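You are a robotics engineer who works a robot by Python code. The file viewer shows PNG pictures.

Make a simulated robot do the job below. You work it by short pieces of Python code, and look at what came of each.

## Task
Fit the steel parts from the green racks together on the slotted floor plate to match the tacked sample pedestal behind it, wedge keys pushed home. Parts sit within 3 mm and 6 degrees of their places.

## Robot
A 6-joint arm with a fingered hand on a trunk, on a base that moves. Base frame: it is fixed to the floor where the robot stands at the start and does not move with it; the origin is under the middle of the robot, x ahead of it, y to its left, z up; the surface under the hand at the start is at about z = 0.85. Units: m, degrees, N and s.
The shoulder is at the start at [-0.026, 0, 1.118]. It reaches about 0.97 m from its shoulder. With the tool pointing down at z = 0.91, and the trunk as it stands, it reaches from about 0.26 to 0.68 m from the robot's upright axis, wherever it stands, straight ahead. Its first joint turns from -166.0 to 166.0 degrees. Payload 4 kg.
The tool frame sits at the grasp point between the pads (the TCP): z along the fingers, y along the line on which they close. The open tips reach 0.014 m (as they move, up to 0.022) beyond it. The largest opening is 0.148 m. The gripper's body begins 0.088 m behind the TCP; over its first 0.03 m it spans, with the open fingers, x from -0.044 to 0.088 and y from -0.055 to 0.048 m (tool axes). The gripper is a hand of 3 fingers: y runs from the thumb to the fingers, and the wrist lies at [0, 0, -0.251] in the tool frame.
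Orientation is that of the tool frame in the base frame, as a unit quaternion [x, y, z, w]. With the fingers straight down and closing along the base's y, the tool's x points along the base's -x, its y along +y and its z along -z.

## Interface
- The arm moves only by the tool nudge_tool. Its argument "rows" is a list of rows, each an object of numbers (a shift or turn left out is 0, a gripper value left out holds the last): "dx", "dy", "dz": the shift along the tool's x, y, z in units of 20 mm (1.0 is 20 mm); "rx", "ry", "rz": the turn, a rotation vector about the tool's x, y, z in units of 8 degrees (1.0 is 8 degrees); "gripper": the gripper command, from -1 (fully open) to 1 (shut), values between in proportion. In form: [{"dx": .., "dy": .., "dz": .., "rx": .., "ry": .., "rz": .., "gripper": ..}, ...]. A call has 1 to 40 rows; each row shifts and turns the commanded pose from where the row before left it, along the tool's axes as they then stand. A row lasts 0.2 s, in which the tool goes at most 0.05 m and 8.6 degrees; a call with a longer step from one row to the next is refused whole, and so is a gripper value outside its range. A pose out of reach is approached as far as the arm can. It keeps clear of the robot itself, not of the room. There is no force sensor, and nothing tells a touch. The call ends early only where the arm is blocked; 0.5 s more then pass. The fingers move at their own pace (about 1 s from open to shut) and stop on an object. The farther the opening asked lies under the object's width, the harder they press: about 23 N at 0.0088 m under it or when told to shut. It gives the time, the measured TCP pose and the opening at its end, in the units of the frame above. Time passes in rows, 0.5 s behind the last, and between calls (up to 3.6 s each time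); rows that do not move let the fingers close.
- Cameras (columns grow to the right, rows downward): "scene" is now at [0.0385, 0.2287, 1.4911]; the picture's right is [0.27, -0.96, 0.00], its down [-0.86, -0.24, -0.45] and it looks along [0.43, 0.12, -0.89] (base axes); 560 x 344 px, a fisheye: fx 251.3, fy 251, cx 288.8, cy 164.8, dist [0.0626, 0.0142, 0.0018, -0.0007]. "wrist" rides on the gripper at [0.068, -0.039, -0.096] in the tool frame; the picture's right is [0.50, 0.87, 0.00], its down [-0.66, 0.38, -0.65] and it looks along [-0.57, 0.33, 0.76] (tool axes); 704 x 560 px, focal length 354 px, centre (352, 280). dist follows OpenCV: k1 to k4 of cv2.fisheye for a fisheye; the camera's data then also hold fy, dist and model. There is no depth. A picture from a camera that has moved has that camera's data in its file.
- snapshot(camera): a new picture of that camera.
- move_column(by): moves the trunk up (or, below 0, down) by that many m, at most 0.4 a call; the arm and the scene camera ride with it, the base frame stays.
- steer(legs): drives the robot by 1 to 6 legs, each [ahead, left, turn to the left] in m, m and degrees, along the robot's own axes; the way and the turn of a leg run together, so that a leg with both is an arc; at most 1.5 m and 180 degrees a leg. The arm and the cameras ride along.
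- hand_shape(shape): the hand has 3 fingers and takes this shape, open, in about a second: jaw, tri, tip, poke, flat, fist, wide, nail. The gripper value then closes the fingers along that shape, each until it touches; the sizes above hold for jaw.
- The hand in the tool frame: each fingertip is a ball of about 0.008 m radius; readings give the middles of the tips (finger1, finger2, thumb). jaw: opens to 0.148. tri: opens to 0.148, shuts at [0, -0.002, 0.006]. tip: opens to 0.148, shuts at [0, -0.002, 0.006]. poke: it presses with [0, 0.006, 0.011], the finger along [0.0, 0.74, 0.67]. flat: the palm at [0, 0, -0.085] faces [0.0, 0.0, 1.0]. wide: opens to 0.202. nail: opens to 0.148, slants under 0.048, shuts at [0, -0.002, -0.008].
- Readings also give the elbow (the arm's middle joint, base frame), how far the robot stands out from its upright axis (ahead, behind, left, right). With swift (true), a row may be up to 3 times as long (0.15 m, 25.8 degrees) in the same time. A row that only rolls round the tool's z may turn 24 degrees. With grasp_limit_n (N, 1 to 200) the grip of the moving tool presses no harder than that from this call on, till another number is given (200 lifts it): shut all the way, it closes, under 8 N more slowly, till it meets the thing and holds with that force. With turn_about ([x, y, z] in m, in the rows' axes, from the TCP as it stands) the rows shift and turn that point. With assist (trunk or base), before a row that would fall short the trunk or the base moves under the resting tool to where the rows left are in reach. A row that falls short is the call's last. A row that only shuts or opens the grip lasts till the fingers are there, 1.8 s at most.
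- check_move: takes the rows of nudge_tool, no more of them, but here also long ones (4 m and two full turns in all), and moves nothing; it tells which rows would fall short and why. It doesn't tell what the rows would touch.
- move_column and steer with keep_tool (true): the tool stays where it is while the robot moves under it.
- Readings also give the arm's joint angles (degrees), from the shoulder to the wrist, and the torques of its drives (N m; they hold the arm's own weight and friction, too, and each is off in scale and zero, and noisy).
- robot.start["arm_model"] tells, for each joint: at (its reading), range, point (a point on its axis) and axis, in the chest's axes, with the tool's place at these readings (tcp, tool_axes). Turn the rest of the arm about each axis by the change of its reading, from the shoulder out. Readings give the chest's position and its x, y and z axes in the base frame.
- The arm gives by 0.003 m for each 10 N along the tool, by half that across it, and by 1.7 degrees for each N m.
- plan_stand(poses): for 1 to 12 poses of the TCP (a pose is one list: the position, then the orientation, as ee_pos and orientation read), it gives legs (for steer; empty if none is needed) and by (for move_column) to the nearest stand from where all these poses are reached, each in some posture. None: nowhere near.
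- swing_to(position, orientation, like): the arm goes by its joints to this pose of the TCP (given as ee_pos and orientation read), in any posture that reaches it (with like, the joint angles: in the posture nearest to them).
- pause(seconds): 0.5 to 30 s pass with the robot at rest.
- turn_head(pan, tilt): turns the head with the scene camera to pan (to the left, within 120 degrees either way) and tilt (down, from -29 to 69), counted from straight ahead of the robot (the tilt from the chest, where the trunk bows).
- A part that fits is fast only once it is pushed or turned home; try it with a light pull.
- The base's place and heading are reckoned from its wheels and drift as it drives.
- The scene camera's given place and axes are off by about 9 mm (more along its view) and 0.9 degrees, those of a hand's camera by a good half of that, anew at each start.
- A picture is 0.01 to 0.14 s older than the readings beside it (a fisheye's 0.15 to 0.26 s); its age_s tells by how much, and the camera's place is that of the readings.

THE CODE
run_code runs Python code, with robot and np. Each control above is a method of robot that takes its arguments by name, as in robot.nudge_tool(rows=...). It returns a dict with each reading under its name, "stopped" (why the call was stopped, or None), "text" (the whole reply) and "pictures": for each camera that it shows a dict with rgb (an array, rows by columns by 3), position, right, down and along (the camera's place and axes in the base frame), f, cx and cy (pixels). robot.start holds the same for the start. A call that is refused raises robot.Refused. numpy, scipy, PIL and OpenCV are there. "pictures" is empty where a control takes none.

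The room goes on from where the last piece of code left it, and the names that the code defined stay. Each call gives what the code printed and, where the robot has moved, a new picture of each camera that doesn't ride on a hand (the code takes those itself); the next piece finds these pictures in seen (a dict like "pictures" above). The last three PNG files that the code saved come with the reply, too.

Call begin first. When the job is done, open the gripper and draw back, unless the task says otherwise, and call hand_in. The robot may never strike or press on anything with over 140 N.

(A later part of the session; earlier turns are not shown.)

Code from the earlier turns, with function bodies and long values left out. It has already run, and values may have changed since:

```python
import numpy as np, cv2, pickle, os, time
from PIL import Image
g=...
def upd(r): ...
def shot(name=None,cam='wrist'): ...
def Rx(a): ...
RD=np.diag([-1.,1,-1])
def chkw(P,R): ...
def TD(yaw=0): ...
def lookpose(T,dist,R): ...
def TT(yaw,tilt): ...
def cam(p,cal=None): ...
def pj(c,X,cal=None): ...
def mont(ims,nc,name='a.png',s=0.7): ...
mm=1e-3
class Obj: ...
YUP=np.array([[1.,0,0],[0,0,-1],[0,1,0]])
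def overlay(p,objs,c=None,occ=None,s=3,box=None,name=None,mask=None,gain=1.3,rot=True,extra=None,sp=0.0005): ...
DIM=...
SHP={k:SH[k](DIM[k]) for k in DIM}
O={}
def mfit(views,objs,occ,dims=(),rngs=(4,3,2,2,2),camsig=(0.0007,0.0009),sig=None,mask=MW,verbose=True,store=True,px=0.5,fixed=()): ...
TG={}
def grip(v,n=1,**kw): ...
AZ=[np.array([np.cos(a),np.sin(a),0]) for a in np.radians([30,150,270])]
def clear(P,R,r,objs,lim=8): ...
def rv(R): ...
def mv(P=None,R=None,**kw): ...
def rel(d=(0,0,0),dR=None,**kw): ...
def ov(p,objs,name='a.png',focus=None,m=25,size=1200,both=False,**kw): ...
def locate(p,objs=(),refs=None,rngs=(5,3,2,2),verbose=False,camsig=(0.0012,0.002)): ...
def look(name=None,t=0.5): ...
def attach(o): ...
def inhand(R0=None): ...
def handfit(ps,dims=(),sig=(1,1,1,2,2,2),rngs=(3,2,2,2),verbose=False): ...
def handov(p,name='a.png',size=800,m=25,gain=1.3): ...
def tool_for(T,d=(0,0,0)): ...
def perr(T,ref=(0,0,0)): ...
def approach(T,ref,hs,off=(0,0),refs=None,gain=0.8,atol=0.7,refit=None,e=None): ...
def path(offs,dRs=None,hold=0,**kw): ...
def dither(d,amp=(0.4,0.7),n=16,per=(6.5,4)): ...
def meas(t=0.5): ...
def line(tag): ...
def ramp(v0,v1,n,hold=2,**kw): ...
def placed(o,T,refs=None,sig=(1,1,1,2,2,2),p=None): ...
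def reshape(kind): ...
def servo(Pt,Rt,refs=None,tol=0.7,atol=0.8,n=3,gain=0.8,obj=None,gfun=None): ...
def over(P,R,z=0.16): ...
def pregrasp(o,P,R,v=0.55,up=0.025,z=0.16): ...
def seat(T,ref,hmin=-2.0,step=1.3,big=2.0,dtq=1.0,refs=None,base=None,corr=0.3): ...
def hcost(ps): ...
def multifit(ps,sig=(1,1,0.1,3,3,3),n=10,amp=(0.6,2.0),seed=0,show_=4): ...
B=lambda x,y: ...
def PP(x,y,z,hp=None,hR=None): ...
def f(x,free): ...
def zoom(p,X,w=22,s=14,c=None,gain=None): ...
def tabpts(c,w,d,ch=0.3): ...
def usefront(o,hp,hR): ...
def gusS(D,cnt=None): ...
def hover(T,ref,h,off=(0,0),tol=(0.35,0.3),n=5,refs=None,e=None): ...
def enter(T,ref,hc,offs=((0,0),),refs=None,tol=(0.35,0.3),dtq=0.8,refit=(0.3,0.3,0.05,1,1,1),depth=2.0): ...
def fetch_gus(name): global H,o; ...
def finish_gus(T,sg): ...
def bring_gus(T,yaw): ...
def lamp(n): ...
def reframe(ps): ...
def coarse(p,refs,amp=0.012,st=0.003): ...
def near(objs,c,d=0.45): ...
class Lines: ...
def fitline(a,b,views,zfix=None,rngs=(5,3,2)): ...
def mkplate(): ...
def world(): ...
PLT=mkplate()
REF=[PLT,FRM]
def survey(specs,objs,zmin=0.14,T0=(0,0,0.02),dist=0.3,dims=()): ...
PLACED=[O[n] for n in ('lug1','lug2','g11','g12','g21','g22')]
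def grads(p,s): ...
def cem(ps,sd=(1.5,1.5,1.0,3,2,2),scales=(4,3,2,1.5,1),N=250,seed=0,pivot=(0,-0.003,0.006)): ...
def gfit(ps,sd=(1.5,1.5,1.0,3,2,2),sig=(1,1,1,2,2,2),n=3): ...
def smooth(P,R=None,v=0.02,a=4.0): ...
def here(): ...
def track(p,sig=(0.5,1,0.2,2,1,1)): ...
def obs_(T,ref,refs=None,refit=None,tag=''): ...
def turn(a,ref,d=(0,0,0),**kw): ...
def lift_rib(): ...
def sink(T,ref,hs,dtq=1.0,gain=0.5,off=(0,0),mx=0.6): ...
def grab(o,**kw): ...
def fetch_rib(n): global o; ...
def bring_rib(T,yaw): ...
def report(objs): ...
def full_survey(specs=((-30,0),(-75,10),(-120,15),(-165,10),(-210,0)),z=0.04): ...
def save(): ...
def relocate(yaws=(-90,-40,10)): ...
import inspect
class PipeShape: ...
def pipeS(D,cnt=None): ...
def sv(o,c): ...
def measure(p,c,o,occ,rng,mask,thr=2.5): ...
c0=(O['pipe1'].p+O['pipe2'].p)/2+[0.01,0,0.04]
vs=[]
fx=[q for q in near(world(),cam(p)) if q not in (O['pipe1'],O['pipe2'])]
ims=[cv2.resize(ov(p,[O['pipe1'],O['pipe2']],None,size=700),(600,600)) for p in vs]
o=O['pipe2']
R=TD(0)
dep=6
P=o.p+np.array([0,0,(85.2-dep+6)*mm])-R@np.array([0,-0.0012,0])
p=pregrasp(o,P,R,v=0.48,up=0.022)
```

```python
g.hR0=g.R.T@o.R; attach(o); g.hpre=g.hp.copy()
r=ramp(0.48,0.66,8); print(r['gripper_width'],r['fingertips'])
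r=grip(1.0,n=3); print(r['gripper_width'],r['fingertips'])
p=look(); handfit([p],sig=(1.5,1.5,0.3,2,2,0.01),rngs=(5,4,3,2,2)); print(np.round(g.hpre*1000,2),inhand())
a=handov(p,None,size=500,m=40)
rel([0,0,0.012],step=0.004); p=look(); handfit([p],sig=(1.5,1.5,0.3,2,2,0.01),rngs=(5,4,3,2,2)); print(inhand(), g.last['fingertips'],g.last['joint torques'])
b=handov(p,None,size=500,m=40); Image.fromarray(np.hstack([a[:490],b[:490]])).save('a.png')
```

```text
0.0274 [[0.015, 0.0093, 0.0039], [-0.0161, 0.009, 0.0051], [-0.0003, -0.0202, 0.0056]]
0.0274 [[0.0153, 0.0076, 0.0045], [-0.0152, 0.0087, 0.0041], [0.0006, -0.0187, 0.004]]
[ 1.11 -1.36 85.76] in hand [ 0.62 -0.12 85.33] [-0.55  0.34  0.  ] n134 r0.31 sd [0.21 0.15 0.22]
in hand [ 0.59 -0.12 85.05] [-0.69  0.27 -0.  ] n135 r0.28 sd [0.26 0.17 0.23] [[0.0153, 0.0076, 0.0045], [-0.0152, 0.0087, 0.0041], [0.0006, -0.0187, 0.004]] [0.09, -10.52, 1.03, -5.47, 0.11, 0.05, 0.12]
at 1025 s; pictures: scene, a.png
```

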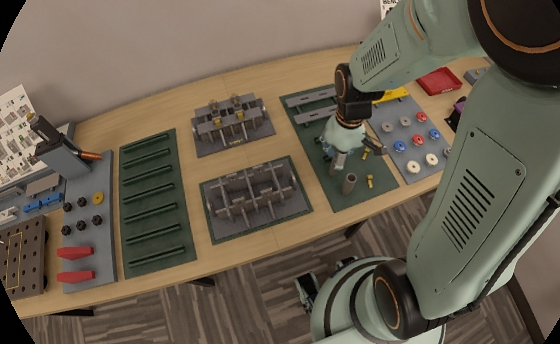

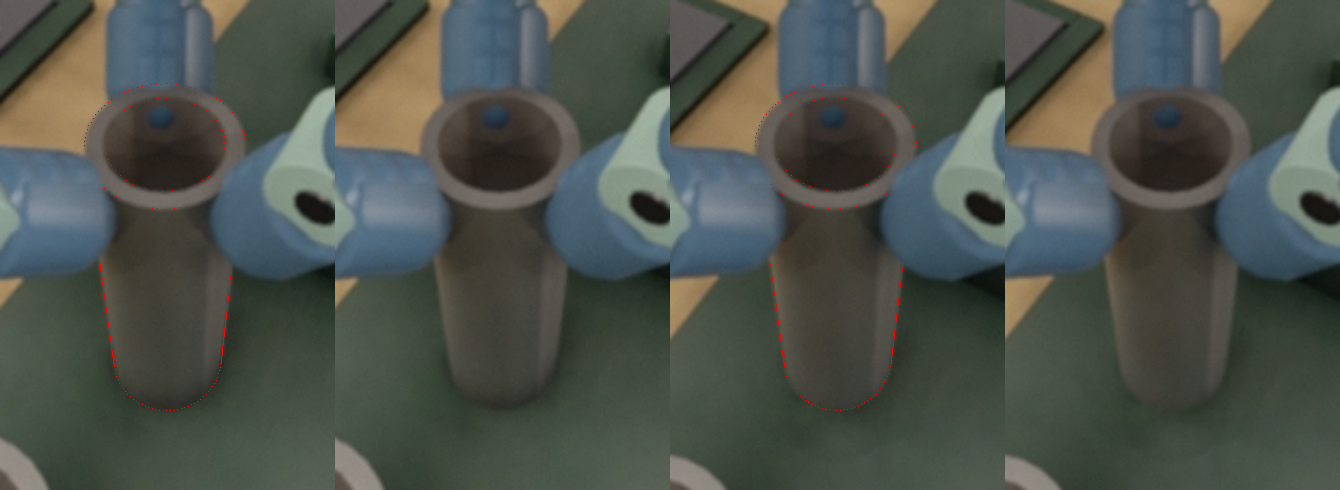

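```python
P=here(); smooth([P[0],P[1],0.2],v=0.02)
tilt=3.6
T=Obj('pipeL',SHP['pipe'],[0,0.035,-0.005],Rx(-tilt)@YUP); T.kind='pipe'; ref=(0,0,0)
Pt,Rt=tool_for(T,(0,0,120)); print(Pt,rv(Rt@RD.T))
smooth([-0.04,-0.195,0.2],Rt); ps=[look(t=1.0),look()]
handfit(ps,sig=(1,1,0.3,1,1,0.01)); print(inhand())
handfit(ps,sig=(1,1,2,1,1,0.01)); print(inhand())
handov(ps[0],'a.png',size=800,m=30)
```

```text
[-0.0003  0.0414  0.1998] [-4.2276 -0.6077 -0.2463]
in hand [ 0.78 -0.02 84.84] [-0.99  0.53  0.  ] n254 r0.28 sd [0.1  0.08 0.19]
in hand [ 0.88 -0.08 84.45] [-1.03  0.43 -0.  ] n262 r0.33 sd [0.11 0.08 0.24]
at 1030 s; pictures: scene, a.png
```

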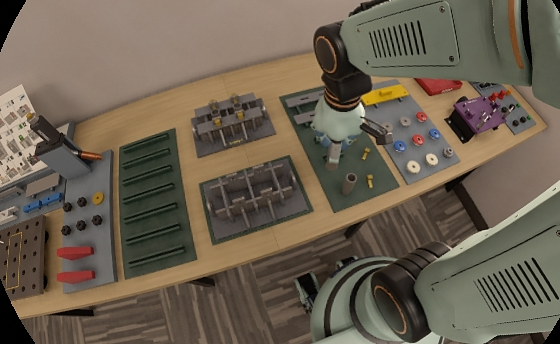

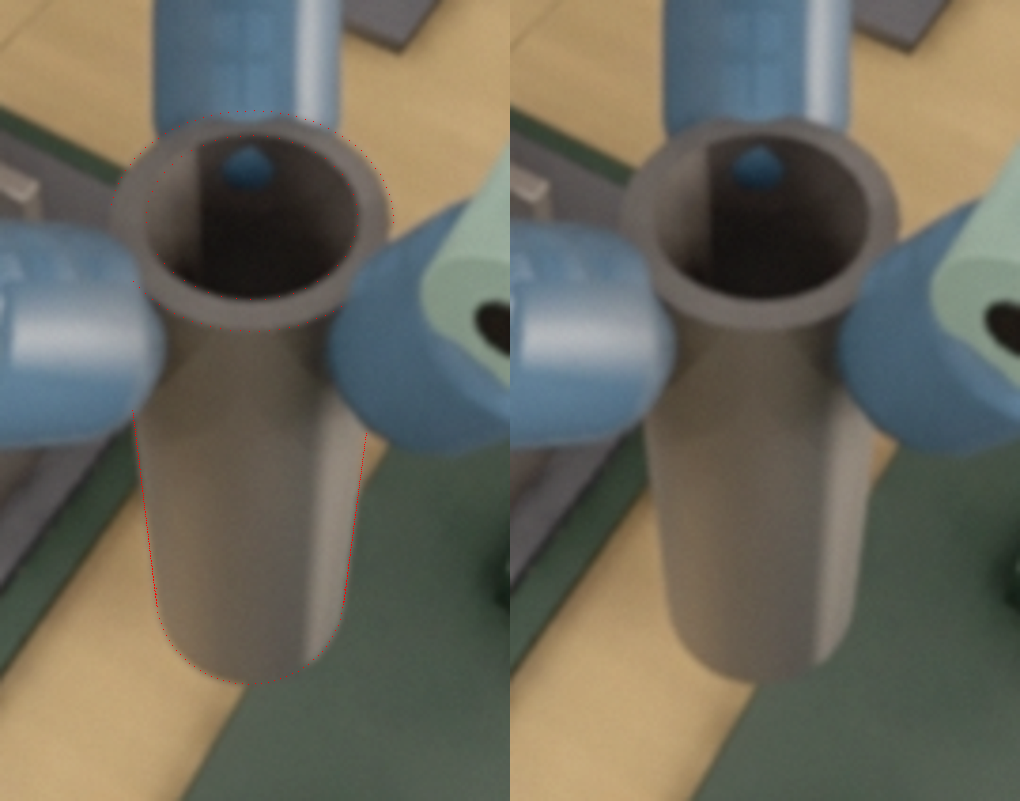

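```python
def pipeuse(o):
    X=o.shape.X@g.hR.T+g.hp; u=np.ones(len(X),bool); d=X[48:96]-X[48:96].mean(0); d/=np.linalg.norm(d,axis=1,keepdims=True)
    u[48:96]=(d@np.array(AZ).T).max(1)<np.cos(np.radians(35)); o.use=u
pipeuse(o)
smooth([-0.055,-0.17,0.2]); ps+=[look(t=1.0),look()]
for q in (ps[:2],ps[2:],ps):
    for k in range(2): handfit(q,sig=(1,1,1,1,1,0.01))
    print(inhand())
handov(ps[2],'b.png',size=600,m=30)
g.refit=(0.3,0.3,0.05,0.4,0.4,0.01)
Pt,Rt=tool_for(T,(0,0,115)); smooth(Pt,Rt); e,a=obs_(T,ref,tag='high')
Pt,Rt=tool_for(T,(0,0,45)); smooth(here()+[-e[0]*mm,-e[1]*mm,(45-e[2])*mm]); e,a=obs_(T,ref,tag='45')
e,a=approach(T,ref,[20,11],e=e)
print(clear(g.P,g.R,0.018,PLACED,15))
ov(g.p,[o,PLT]+PLACED,focus=[o],m=70,size=750,both=True,gain=1.8)
```

```text
in hand [ 1.02 -0.17 83.84] [-1.12  0.26 -0.  ] n235 r0.23 sd [0.11 0.08 0.25]
in hand [ 0.95 -0.46 83.79] [-0.85  0.2  -0.  ] n241 r0.19 sd [0.1  0.08 0.25]
in hand [ 0.99 -0.32 83.87] [-0.96  0.25 -0.  ] n478 r0.26 sd [0.08 0.06 0.18]
high err [  0.44   0.73 116.03] ang [-0.14 -0.46 -0.33] s-c [ 0.8 -1.9  0.3] tq [-12.8, -7.26] in hand [ 0.8  -0.83 83.9 ] [-0.54  0.05  0.01] n124 r0.
45 err [ 0.25  0.03 44.54] ang [-0.65 -0.89 -0.33] s-c [ 0.7 -1.2 -0.2] tq [-14.12, -6.54] in hand [ 0.35 -1.39 83.93] [-0.07 -0.41  0.03] n119 r0.
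h=20.0 err [ 0.39 -0.36 19.49] ang [-1.06 -1.08 -0.34] s-c [ 0.7 -1.2 -0.7] tq [-14.3, -6.22] in hand [ 0.05 -1.77 83.95] [ 0.34 -0.6   0.04] n116 r0.
h=11.0 err [ 0.71 -0.04 11.19] ang [-0.11 -0.16  0.06] s-c [ 1.2 -1.  -0.6] tq [-14.69, -6.06] in hand [-0.08 -1.76 83.93] [ 0.34 -0.75  0.05] n113 r0.
{'webA': (np.float64(1.9), 'f2', 4), 'webB': (np.float64(3.7), 'f1', 4)}
at 1042 s; pictures: scene, b.png, a.png
```

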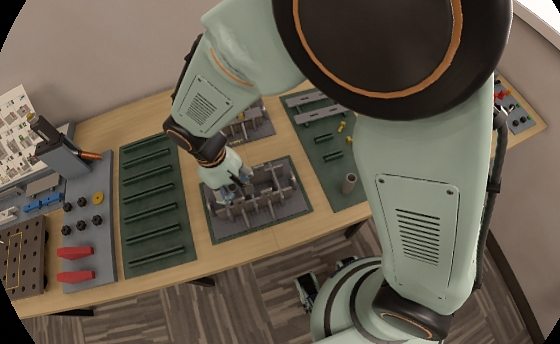

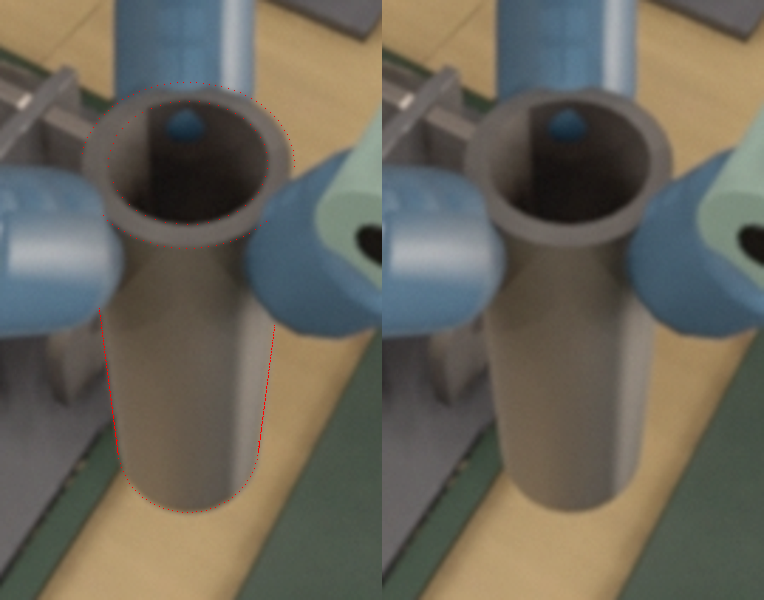

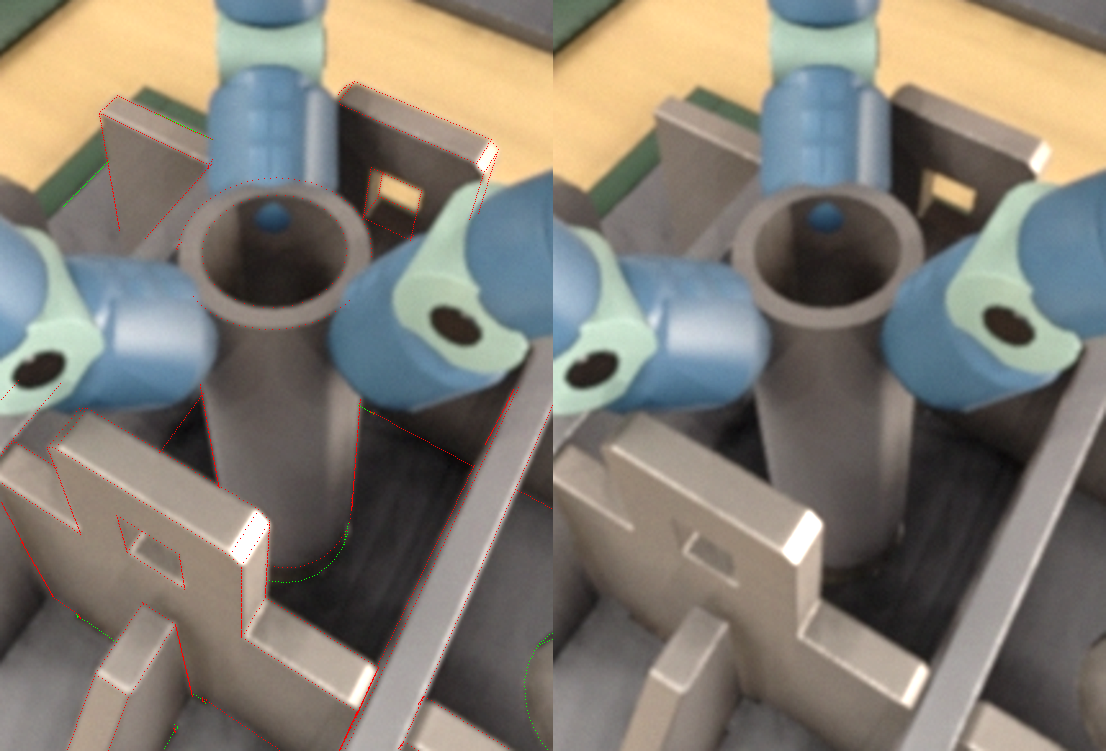

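```python
e=hover(T,ref,7.5,tol=(0.25,0.25),e=e)
print(clear(g.P,g.R,0.018,PLACED,15))
def zoomp(p,X,r=45,s=8,gain=2.5,objs=None):
    uv=pj(cam(p),np.array(X,float))[0]; b=(uv[0]-r,uv[1]-r,uv[0]+r,uv[1]+r)
    return np.hstack([overlay(p,objs or [],occ=near(world(),cam(p)),s=s,box=b,mask=p.get('mask'),gain=gain),overlay(p,[],s=s,box=b,gain=gain)])
Image.fromarray(zoomp(g.p,T.p+[0,0,0.005],objs=[o,PLT])).save('a.png')
```

```text
hover err [0.51 0.14 8.19] ang [0.12 0.09 0.06] s-c [ 1.6 -1.2 -0.3] tq [-14.75, -6.29] in hand [ 0.06 -1.44 83.9 ] [ 0.11 -0.5   0.03] n105 r0.
hover err [-0.48  0.54  7.72] ang [0.24 0.08 0.07] s-c [ 1.1 -0.7 -0.8] tq [-14.44, -5.92] in hand [ 0.16 -1.42 83.89] [-0.02 -0.51  0.03] n102 r0.
hover err [ 0.34 -0.22  8.57] ang [0.32 0.08 0.06] s-c [ 1.6 -1.2  0.1] tq [-14.55, -6.07] in hand [ 0.17 -1.37 83.87] [-0.09 -0.51  0.03] n109 r0.
hover err [-1.   -0.81  7.15] ang [0.33 0.1  0.07] s-c [ 0.5 -1.9 -0.4] tq [-14.52, -6.02] in hand [ 0.21 -1.38 83.86] [-0.1  -0.48  0.03] n104 r0.
hover err [ 0.41 -0.12  7.29] ang [0.31 0.11 0.07] s-c [ 1.1 -1.9 -0.3] tq [-14.87, -6.06] in hand [ 0.24 -1.38 83.85] [-0.08 -0.48  0.03] n104 r0.
{'webA': (np.float64(0.4), 'f2', 5), 'webB': (np.float64(2.1), 'f1', 5)}
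at 1048 s; pictures: scene, a.png
```

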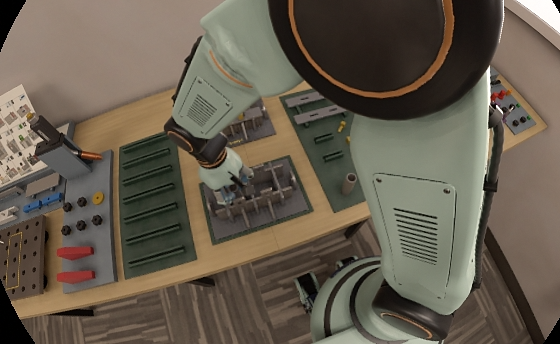

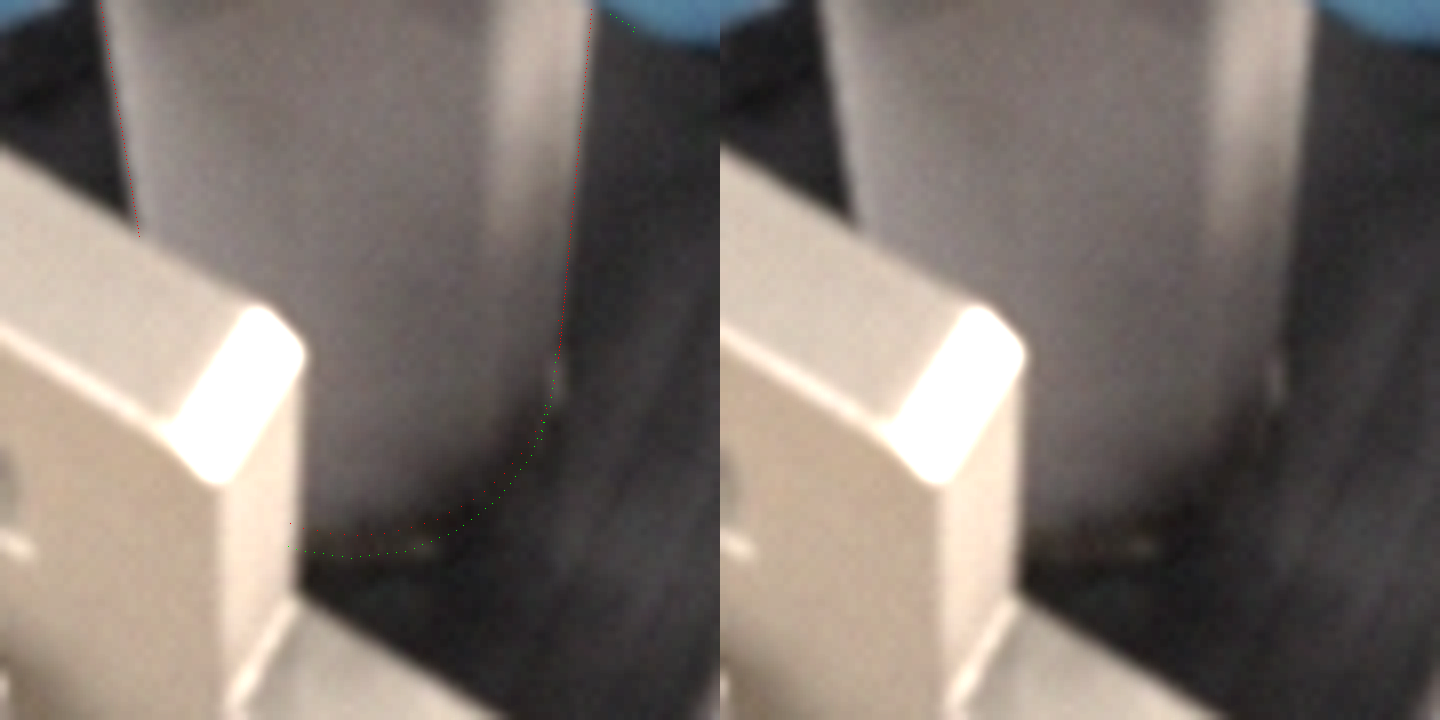

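```python
turn([-1.1,-0.2,0],ref,d=(-0.2,0,0.3)); e,a=obs_(T,ref,tag='lean')
e=hover(T,ref,7.5,tol=(0.45,0.35),e=e,n=4)
g.h=e[2]; g.base=g.last['joint torques'][1]
ok,e=sink(T,ref,[6.2,5.0,3.8,2.6],dtq=0.9,gain=0.4,mx=0.3)
print(clear(g.P,g.R,0.018,PLACED,15))
Image.fromarray(zoomp(g.p,T.p+[0,0,0.005],objs=[o,PLT])).save('a.png')
```

```text
lean err [ 0.21 -0.25  7.82] ang [-0.8  -0.04  0.07] s-c [ 1.1 -2.1 -0. ] tq [-14.57, -5.94] in hand [ 0.21 -1.3  83.83] [-0.09 -0.51  0.03] n105 r0.
sink 6.2 err [ 0.2  -0.21  5.14] ang [-0.74 -0.05  0.08] s-c [ 1.3 -2.2 -1.1] tq [-14.71, -6.13] in hand [ 0.26 -1.32 83.82] [-0.14 -0.52  0.03] n102 r0.
sink 5.0 err [ 0.14 -0.11  4.7 ] ang [-0.67  0.02  0.07] s-c [ 1.4 -2.2 -0.4] tq [-14.82, -6.05] in hand [ 0.35 -1.25 83.8 ] [-0.22 -0.46  0.03] n102 r0.
sink 3.8 err [ 0.15 -0.17  3.29] ang [-0.72  0.03  0.07] s-c [ 1.5 -2.2 -0.6] tq [-14.83, -6.02] in hand [ 0.39 -1.33 83.8 ] [-0.17 -0.45  0.03] n103 r0.
sink 2.6 err [-0.38  0.07  2.28] ang [-0.69  0.07  0.08] s-c [ 1.  -2.1 -0.4] tq [-14.51, -5.68] in hand [ 0.42 -1.25 83.78] [-0.2  -0.4   0.03] n93 r0.
{'webA': (np.float64(1.9), 'f2', 6), 'webB': (np.float64(2.3), 'f1', 6), 'rib1': (np.float64(13.5), 'f2', 0)}
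at 1054 s; pictures: scene, a.png
```

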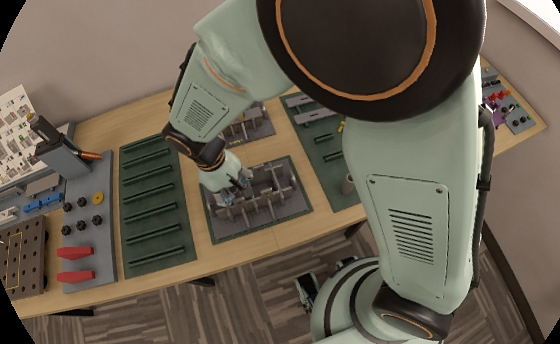

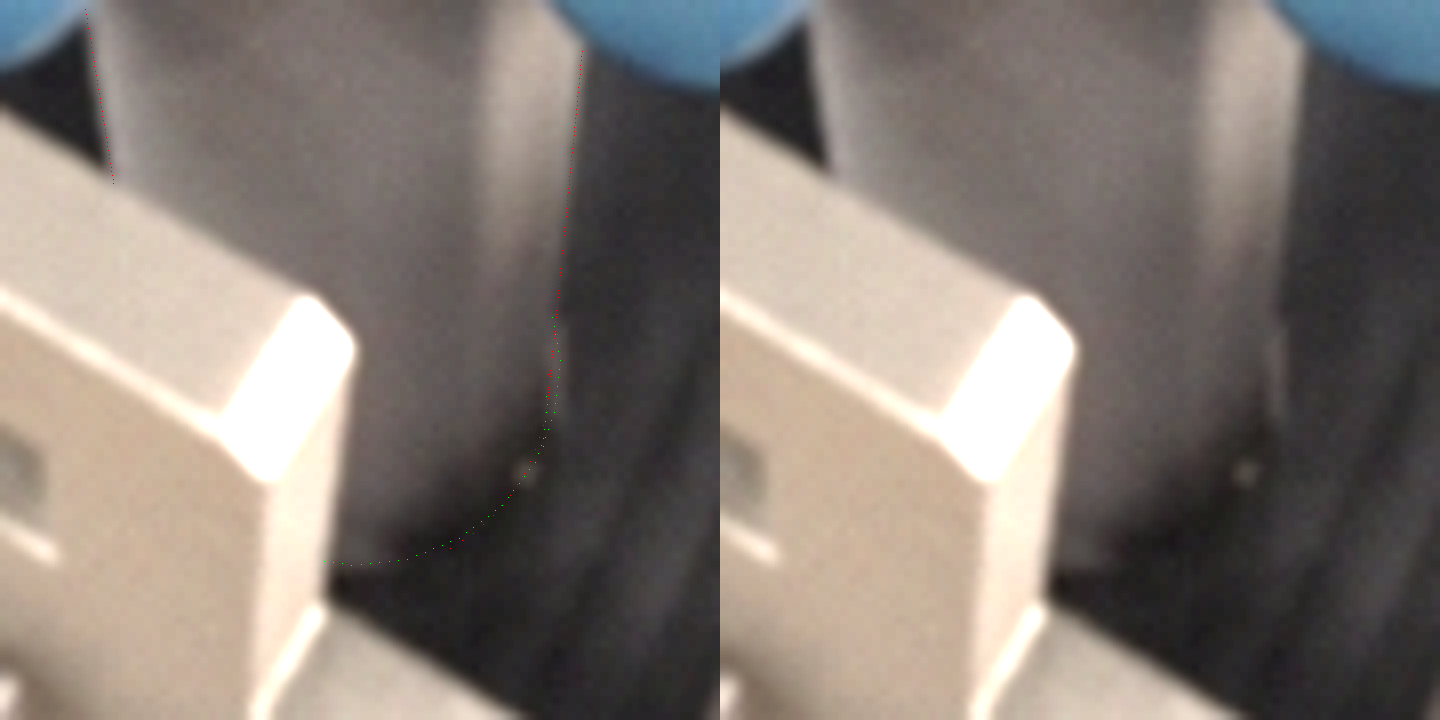

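```python
ok,e=sink(T,ref,[1.4],dtq=0.9,gain=0.4,mx=0.3)
for r_ in (22,26,30): print(r_,clear(g.P,g.R,r_*mm,PLACED,15))
r=ramp(0.75,0.42,14); print(r['gripper_width'],r['fingertips'])
del o.use
p=placed(o,TG['pipeL'],refs=g.refs,sig=(1,1,1.5,2,2,0.01))
print(clear(g.P,g.R,0.0295,PLACED+[o],15))
ov(g.p,[o,PLT],focus=[o],m=70,size=750,both=True,gain=1.8)
```

```text
sink 1.4 err [-0.39  0.09  2.03] ang [-0.66  0.17  0.08] s-c [ 0.8 -2.2  0.5] tq [-13.01, -5.12] in hand [ 0.39 -1.13 83.76] [-0.22 -0.29  0.02] n94 r0.
contact at 2.03
22 {'webA': (np.float64(1.8), 'f2', 4), 'webB': (np.float64(2.1), 'f1', 4), 'rib1': (np.float64(11.8), 'f2', 0)}
26 {'webA': (np.float64(1.8), 'f2', 2), 'webB': (np.float64(2.1), 'f1', 2), 'rib1': (np.float64(10.3), 'f2', 0), 'rib3': (np.float64(13.4), 'th', 0)}
30 {'webA': (np.float64(1.8), 'f2', 0), 'webB': (np.float64(2.1), 'f1', 1), 'rib1': (np.float64(8.9), 'f2', 0), 'rib3': (np.float64(11.5), 'th', 0)}
0.0422 [[0.0243, 0.0154, 0.0061], [-0.0251, 0.0146, 0.0065], [-0.0005, -0.0301, 0.006]]
pipe2 -> pipeL off [-0.39 -0.21  0.91] ang [-0.01 -0.07 -0.  ] (135, 0.3316625099818143) sd [0.44 0.19 0.25]
{'webA': (np.float64(1.8), 'f2', 1), 'webB': (np.float64(2.2), 'f1', 1), 'rib1': (np.float64(8.4), 'f2', 0), 'rib3': (np.float64(11.1), 'th', 0), 'pipe2': (np.float64(0.5), 'th', 0)}
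at 1060 s; pictures: scene, a.png
```

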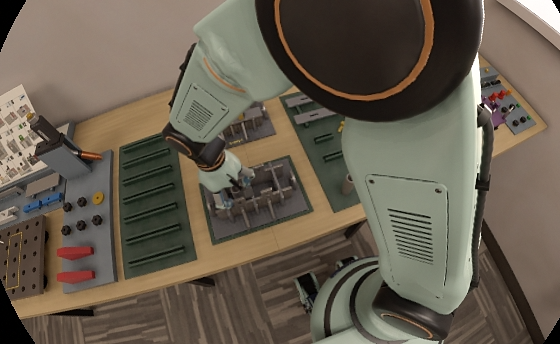

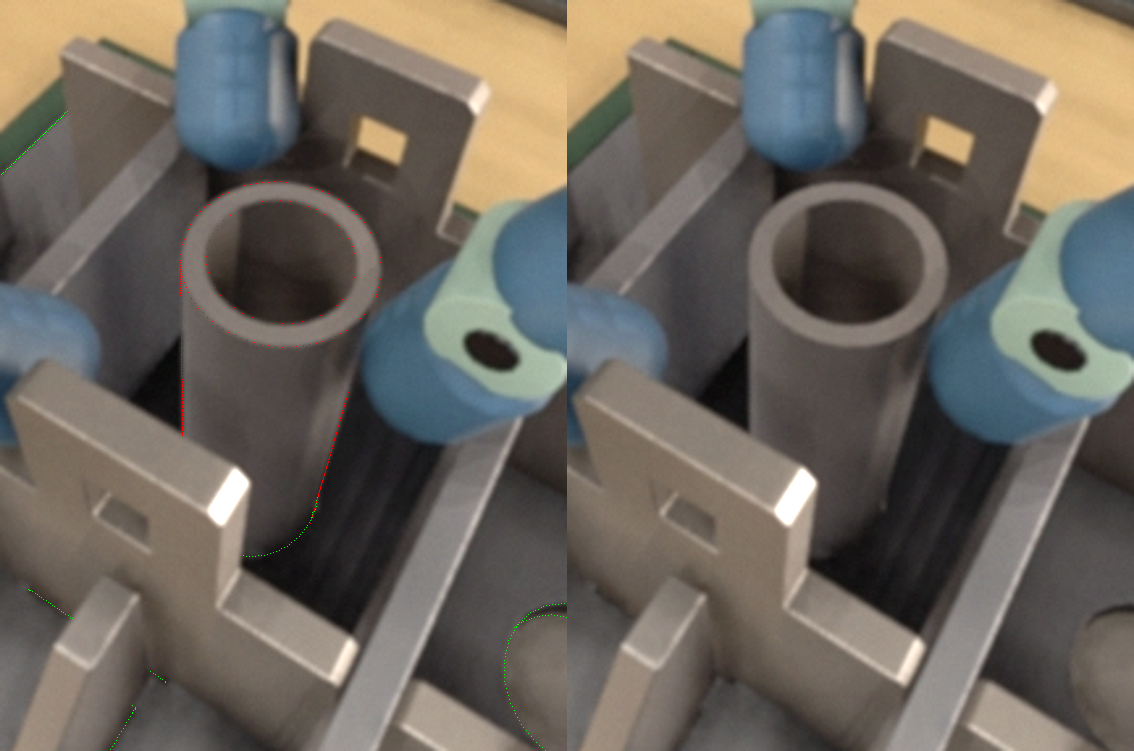

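```python
rel([0,-0.0006,0.006],step=0.002); rel([0,0,0.03],step=0.006); rel([0,0,0.05],step=0.02)
p=placed(o,TG['pipeL'],refs=g.refs,sig=(1,1,1.5,2,2,0.01)); PLACED.append(o); g.refs=REF+PLACED; save()
o=O['pipe1']; R=TD(0); dep=6
P=o.p+np.array([0,0,(85.2-dep+6)*mm])-R@np.array([0,-0.0008,0])
p=pregrasp(o,P,R,v=0.48,up=0.022)
print(g.last['fingertips'], np.round((o.p+[0,0,0.0852]-g.P)@g.R*1000,1))
ov(p,[O['pipe1']],focus=[o],m=90,size=700,both=True)
```

```text
pipe2 -> pipeL off [-0.7  -0.3   2.06] ang [ 0.03  0.02 -0.  ] (160, 0.17397272010923343) sd [0.46 0.25 0.53]
clear {'pipe1': (np.float64(5.0), 'th', 0)}
 servo 0 [-1.  -0.4 -0.1] [0.18 0.45 0.21] cam shift [-0.7  0.8 -0.8]
 servo 1 [-0.  -0.8 -0.1] [0.2  0.44 0.22] cam shift [-0.3 -0.5 -1.6]
 servo 0 [ 0.7 -0.1 -0.5] [0.2  0.44 0.22] cam shift [ 0.3  1.1 -2. ]
[[0.0223, 0.0138, 0.0055], [-0.0232, 0.0146, 0.006], [-0.0004, -0.0267, 0.0062]] [-0.7 -0.9  0.5]
at 1071 s; pictures: scene, a.png
```

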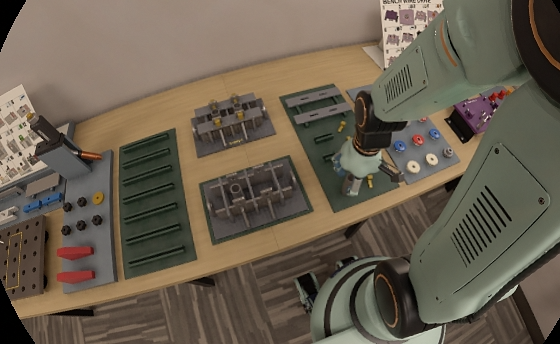

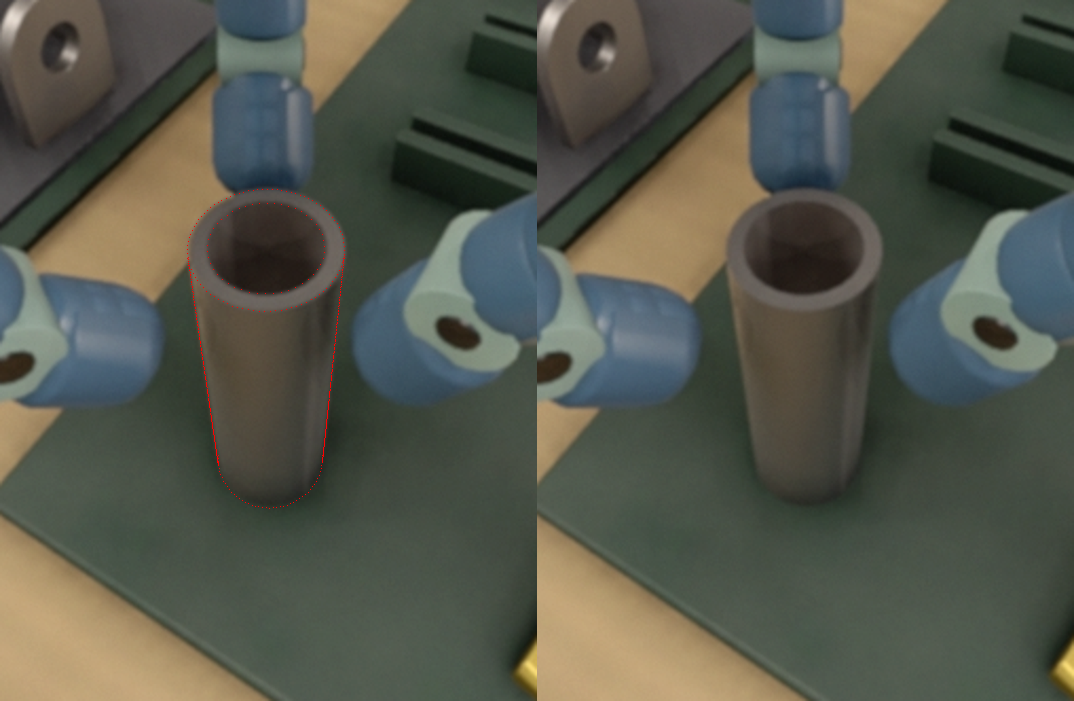

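```python
O['pipe2'].p=np.array([-0.3,34.9,-4.1])*mm; O['pipe2'].R=YUP.copy()
g.hR0=g.R.T@o.R; attach(o); g.hpre=g.hp.copy(); pipeuse(o)
r=ramp(0.48,0.66,8); r=grip(1.0,n=3); print(r['gripper_width'],r['fingertips'])
rel([0,0,0.012],step=0.004); p=look(); handfit([p],sig=(1.5,1.5,0.3,2,2,0.01),rngs=(5,4,3,2,2)); print(np.round(g.hpre*1000,2),inhand())
assert o.res[1]<0.5 and o.res[0]>80
P=here(); smooth([P[0],P[1],0.2],v=0.02)
tilt=4.3
T=Obj('pipeR',SHP['pipe'],[0,-0.035,-0.005],Rx(-tilt)@YUP); T.kind='pipe'; ref=(0,0,0)
Pt,Rt=tool_for(T,(0,0,120))
smooth([-0.055,-0.17,0.2],Rt); ps=[look(t=1.0),look()]
for k in range(3): handfit(ps,sig=(1,1,1,1,1,0.01)); print(inhand())
handov(ps[0],'b.png',size=600,m=30)
Pt,Rt=tool_for(T,(0,0,115)); smooth(Pt,Rt); e,a=obs_(T,ref,tag='high')
smooth(here()+[-e[0]*mm,-e[1]*mm,(45-e[2])*mm]); e,a=obs_(T,ref,tag='45')
e,a=approach(T,ref,[20,11],e=e)
print(clear(g.P,g.R,0.018,PLACED,15))
ov(g.p,[o,PLT]+PLACED,focus=[o],m=70,size=750,both=True,gain=1.8)
```

```text
0.0292 [[0.0155, 0.0094, 0.0041], [-0.0142, 0.0081, 0.0029], [0.0001, -0.0195, 0.0032]]
[-0.03 -0.63 85.66] in hand [-0.8   0.36 85.24] [-1.25 -1.56  0.  ] n130 r0.25 sd [0.18 0.13 0.23]
in hand [-0.17  0.2  83.86] [-1.73 -1.79  0.  ] n246 r0.20 sd [0.1  0.09 0.25]
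in hand [-0.12  0.16 83.69] [-1.75 -1.83  0.  ] n247 r0.18 sd [0.1  0.09 0.24]
in hand [-0.12  0.16 83.67] [-1.75 -1.84  0.  ] n247 r0.18 sd [0.1  0.09 0.24]
high err [  0.56   0.79 115.73] ang [ 0.43  0.39 -0.  ] s-c [ 1.7 -2.5 -0. ] tq [-11.46, -7.19] in hand [ 0.65  0.27 83.67] [-1.89 -1.1  -0.06] n122 r0.
45 err [-1.74  1.5  44.86] ang [ 0.32  0.8  -0.  ] s-c [ 0.5 -0.9 -0.2] tq [-12.85, -6.33] in hand [ 1.12  0.16 83.68] [-1.77 -0.71 -0.09] n125 r0.
h=20.0 err [ 0.09 -0.17 19.13] ang [0.2  0.9  0.01] s-c [ 1.1 -1.2 -1. ] tq [-13.47, -6.04] in hand [ 1.25  0.   83.68] [-1.66 -0.63 -0.1 ] n125 r0.
h=11.0 err [ 0.33 -0.83 11.96] ang [-0.08  0.12  0.02] s-c [ 1.6 -1.9 -0.1] tq [-13.64, -5.94] in hand [ 1.31 -0.01 83.67] [-1.62 -0.6  -0.1 ] n115 r0.
{'webA': (np.float64(2.2), 'f2', 4), 'webB': (np.float64(5.3), 'f1', 4)}
at 1089 s; pictures: scene, b.png, a.png
```

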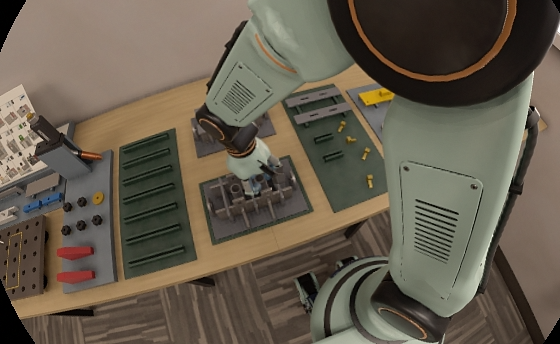

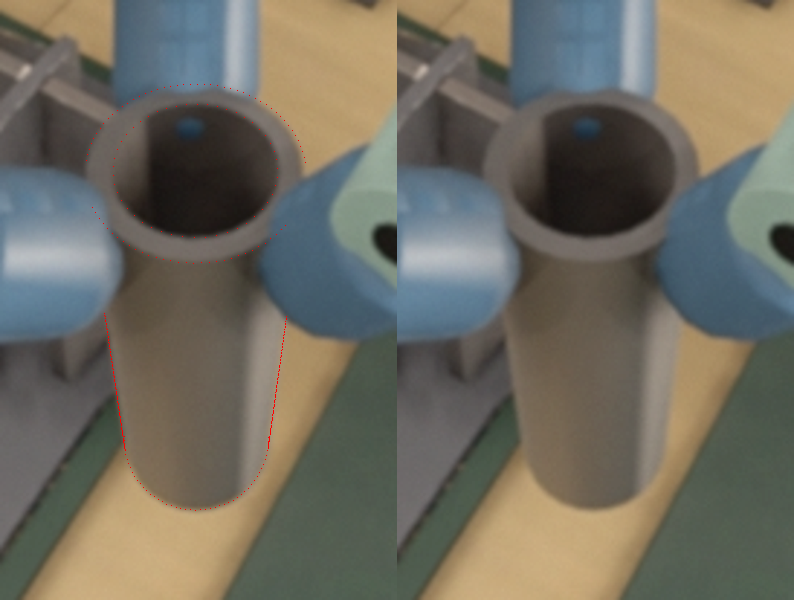

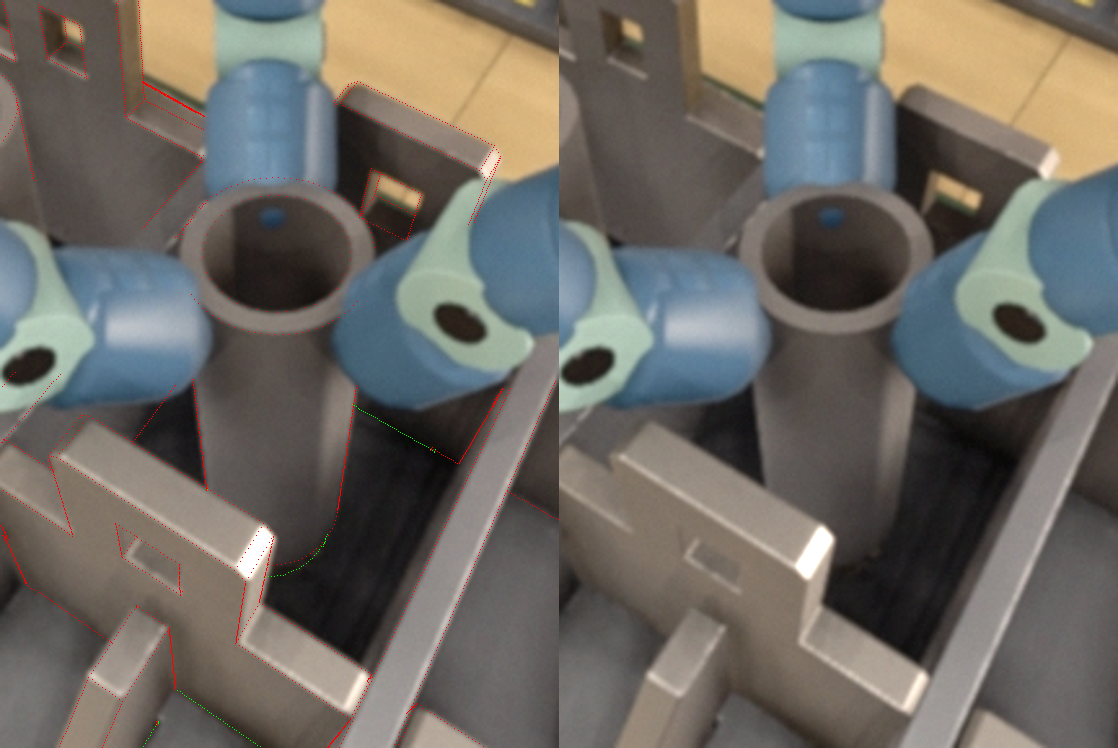

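```python
turn([-0.2,-0.4,0],ref,d=(-0.2,0.5,-3)); e,a=obs_(T,ref,tag='lean')
e=hover(T,ref,7.5,tol=(0.35,0.35),e=e,n=5)
g.h=e[2]; g.base=g.last['joint torques'][1]
ok,e=sink(T,ref,[6.2,5.0,3.8,2.6],dtq=0.9,gain=0.4,mx=0.3)
print(clear(g.P,g.R,0.018,PLACED,15))
Image.fromarray(zoomp(g.p,T.p+[0,0,0.005],objs=[o,PLT])).save('a.png')
```

```text
lean err [0.27 1.05 8.71] ang [-0.2  -0.34  0.02] s-c [ 1.7 -0.6 -0.4] tq [-13.47, -5.77] in hand [ 1.39  0.05 83.66] [-1.65 -0.57 -0.11] n106 r0.
hover err [-0.5  -0.87  7.25] ang [-0.21 -0.3   0.03] s-c [ 1.2 -1.6 -0.7] tq [-13.34, -5.84] in hand [ 1.44  0.03 83.65] [-1.64 -0.54 -0.11] n105 r0.
hover err [-0.02  0.05  7.42] ang [-0.24 -0.32  0.03] s-c [ 1.3 -1.3 -0.6] tq [-13.38, -5.86] in hand [ 1.44 -0.   83.65] [-1.62 -0.55 -0.11] n105 r0.
sink 6.2 err [0.04 0.07 6.51] ang [-0.22 -0.3   0.03] s-c [ 1.4 -1.2 -0.3] tq [-13.22, -5.66] in hand [ 1.46  0.02 83.64] [-1.63 -0.54 -0.11] n104 r0.
sink 5.0 err [-0.44 -0.86  5.2 ] ang [-0.26 -0.19  0.03] s-c [ 1.1 -2.1 -0.4] tq [-12.96, -5.65] in hand [ 1.57 -0.03 83.63] [-1.6  -0.44 -0.12] n103 r0.
sink 3.8 err [-0.48 -0.89  5.12] ang [-0.33 -0.12  0.03] s-c [ 0.9 -2.3  0.7] tq [-12.81, -5.36] in hand [ 1.62 -0.1  83.64] [-1.53 -0.37 -0.13] n101 r0.
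sink 2.6 err [ 0.11 -0.35  4.55] ang [-0.92 -0.11  0.03] s-c [ 1.1 -1.4  1.3] tq [-11.96, -4.78] in hand [ 1.46 -0.67 83.69] [-1.01 -0.34 -0.13] n103 r0.
contact at 4.55
{'webA': (np.float64(3.1), 'f2', 5), 'webB': (np.float64(4.6), 'f1', 6), 'rib3': (np.float64(13.3), 'f1', 0)}
at 1097 s; pictures: scene, a.png
```

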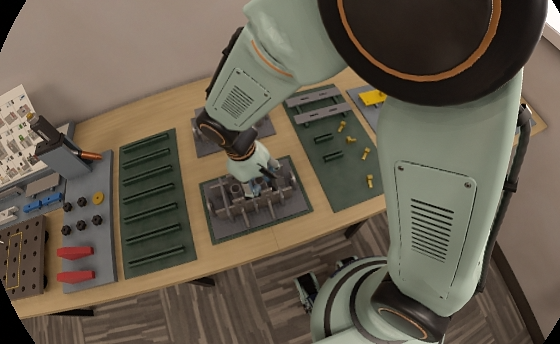

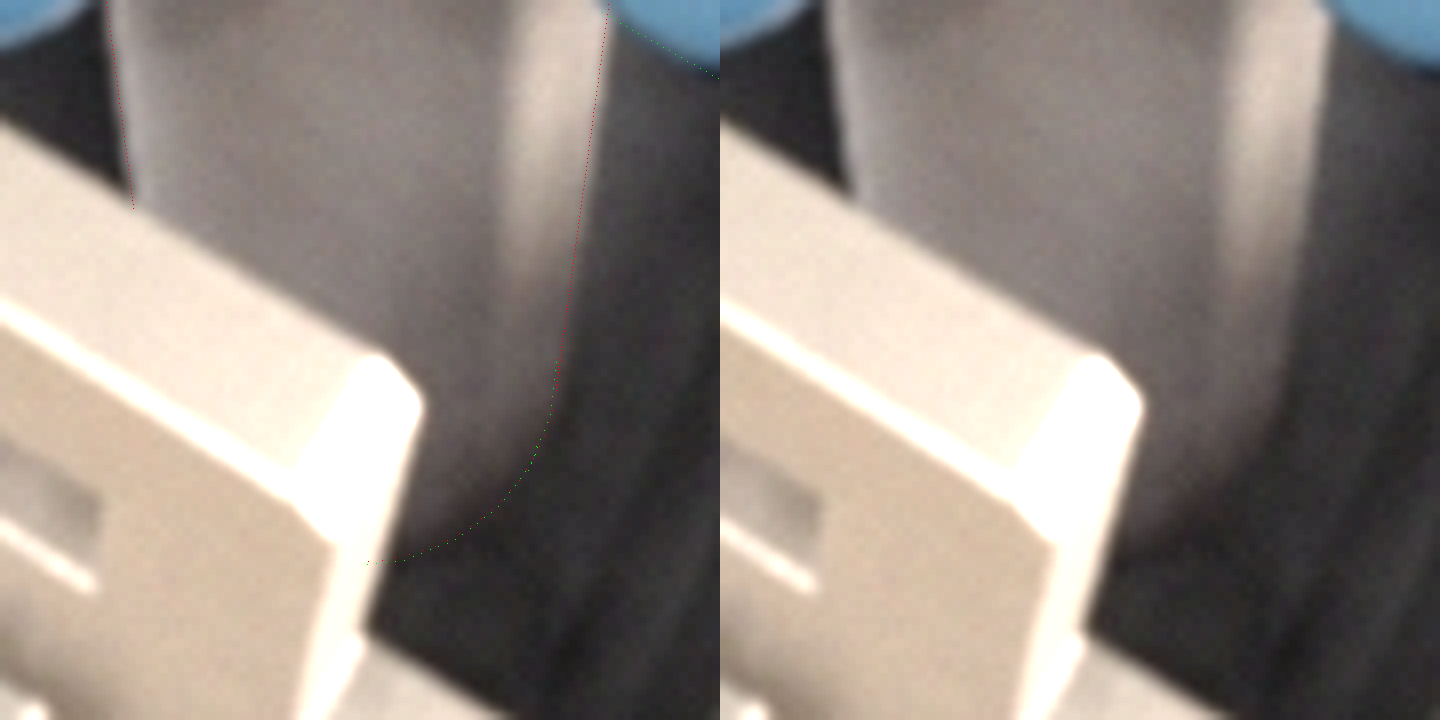

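```python
rel([0,0.0004,0.0015],step=0.001); g.h+=1.5; e,a=obs_(T,ref,tag='unload')
rel([0,0.0004,0.0],step=0.001); e,a=obs_(T,ref,tag='shift')
ok,e=sink(T,ref,[3.2,2.3],dtq=0.9,gain=0.4,mx=0.3,off=(0,0.2))
print(clear(g.P,g.R,0.018,PLACED,15))
Image.fromarray(zoomp(g.p,T.p+[0,0,0.005],objs=[o,PLT])).save('a.png')
```

```text
unload err [-0.02 -0.6   4.75] ang [-1.05 -0.11  0.03] s-c [ 1.1 -1.8  0. ] tq [-12.68, -5.27] in hand [ 1.54 -0.93 83.72] [-0.87 -0.36 -0.13] n101 r0.
shift err [0.21 0.64 4.88] ang [-0.86 -0.05  0.02] s-c [ 1.6 -1.3  0.2] tq [-13.19, -5.89] in hand [ 1.77 -0.73 83.69] [-1.02 -0.29 -0.14] n102 r0.
sink 3.2 err [-0.73  0.23  3.66] ang [-0.74  0.02  0.04] s-c [ 0.8 -1.6 -0.1] tq [-13.12, -5.73] in hand [ 1.91 -0.62 83.67] [-1.12 -0.21 -0.15] n100 r0.
sink 2.3 err [-0.71  0.26  3.24] ang [-0.71  0.06  0.03] s-c [ 0.6 -1.6  0.3] tq [-13.46, -5.69] in hand [ 1.97 -0.62 83.66] [-1.15 -0.17 -0.15] n99 r0.
{'webA': (np.float64(3.7), 'f2', 5), 'webB': (np.float64(4.9), 'f1', 6), 'rib3': (np.float64(12.0), 'f1', 0)}
at 1102 s; pictures: scene, a.png
```

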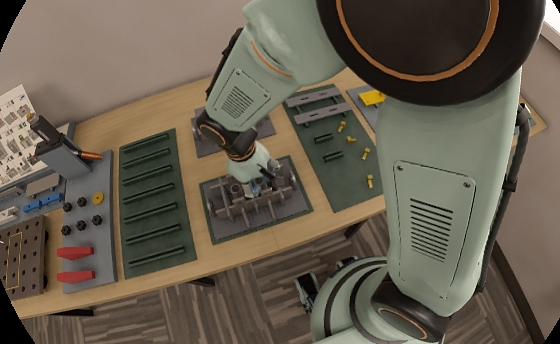

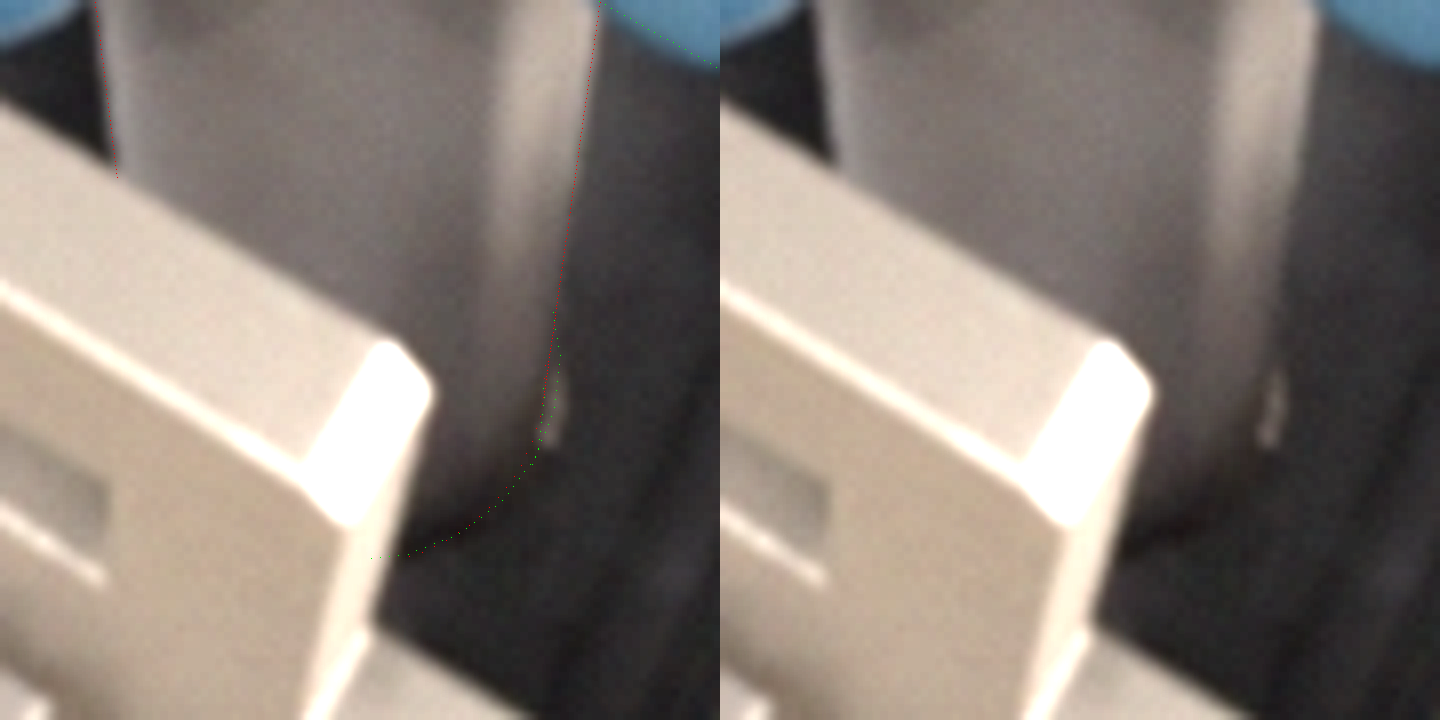

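```python
ok,e=sink(T,ref,[1.3],dtq=0.9,gain=0.4,mx=0.3,off=(-0.2,0.1))
assert e[2]<2.9
for r_ in (22,30): print(r_,clear(g.P,g.R,r_*mm,PLACED,15))
r=ramp(0.75,0.40,14); print(r['gripper_width'],r['fingertips'])
del o.use
p=placed(o,TG['pipeR'],refs=g.refs,sig=(1,1,1.5,2,2,0.01))
print(clear(g.P,g.R,0.030,PLACED+[o],15))
ov(g.p,[o,PLT],focus=[o],m=70,size=750,both=True,gain=1.8)
```

```text
sink 1.3 err [-0.76  0.23  2.49] ang [-0.74  0.11  0.03] s-c [ 0.4 -1.5  0.6] tq [-12.64, -5.28] in hand [ 1.97 -0.61 83.65] [-1.15 -0.12 -0.15] n99 r0.
22 {'webA': (np.float64(3.5), 'f2', 3), 'webB': (np.float64(4.7), 'f1', 4), 'rib3': (np.float64(9.9), 'f1', 0)}
30 {'webA': (np.float64(3.3), 'f2', 0), 'webB': (np.float64(4.4), 'f1', 0), 'rib2': (np.float64(13.7), 'th', 0), 'rib3': (np.float64(7.3), 'f1', 0)}
0.044 [[0.0263, 0.0153, 0.0063], [-0.0257, 0.0152, 0.0064], [0.0006, -0.0305, 0.0059]]
pipe1 -> pipeR off [-0.94  0.04  1.17] ang [ 0.02  0.1  -0.  ] (141, 0.3286995966535884) sd [0.43 0.16 0.25]
{'webA': (np.float64(3.3), 'f2', 0), 'webB': (np.float64(4.4), 'f1', 0), 'rib2': (np.float64(13.6), 'th', 0), 'rib3': (np.float64(7.1), 'f1', 0), 'pipe1': (np.float64(-1.0), 'th', 0)}
at 1107 s; pictures: scene, a.png
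```

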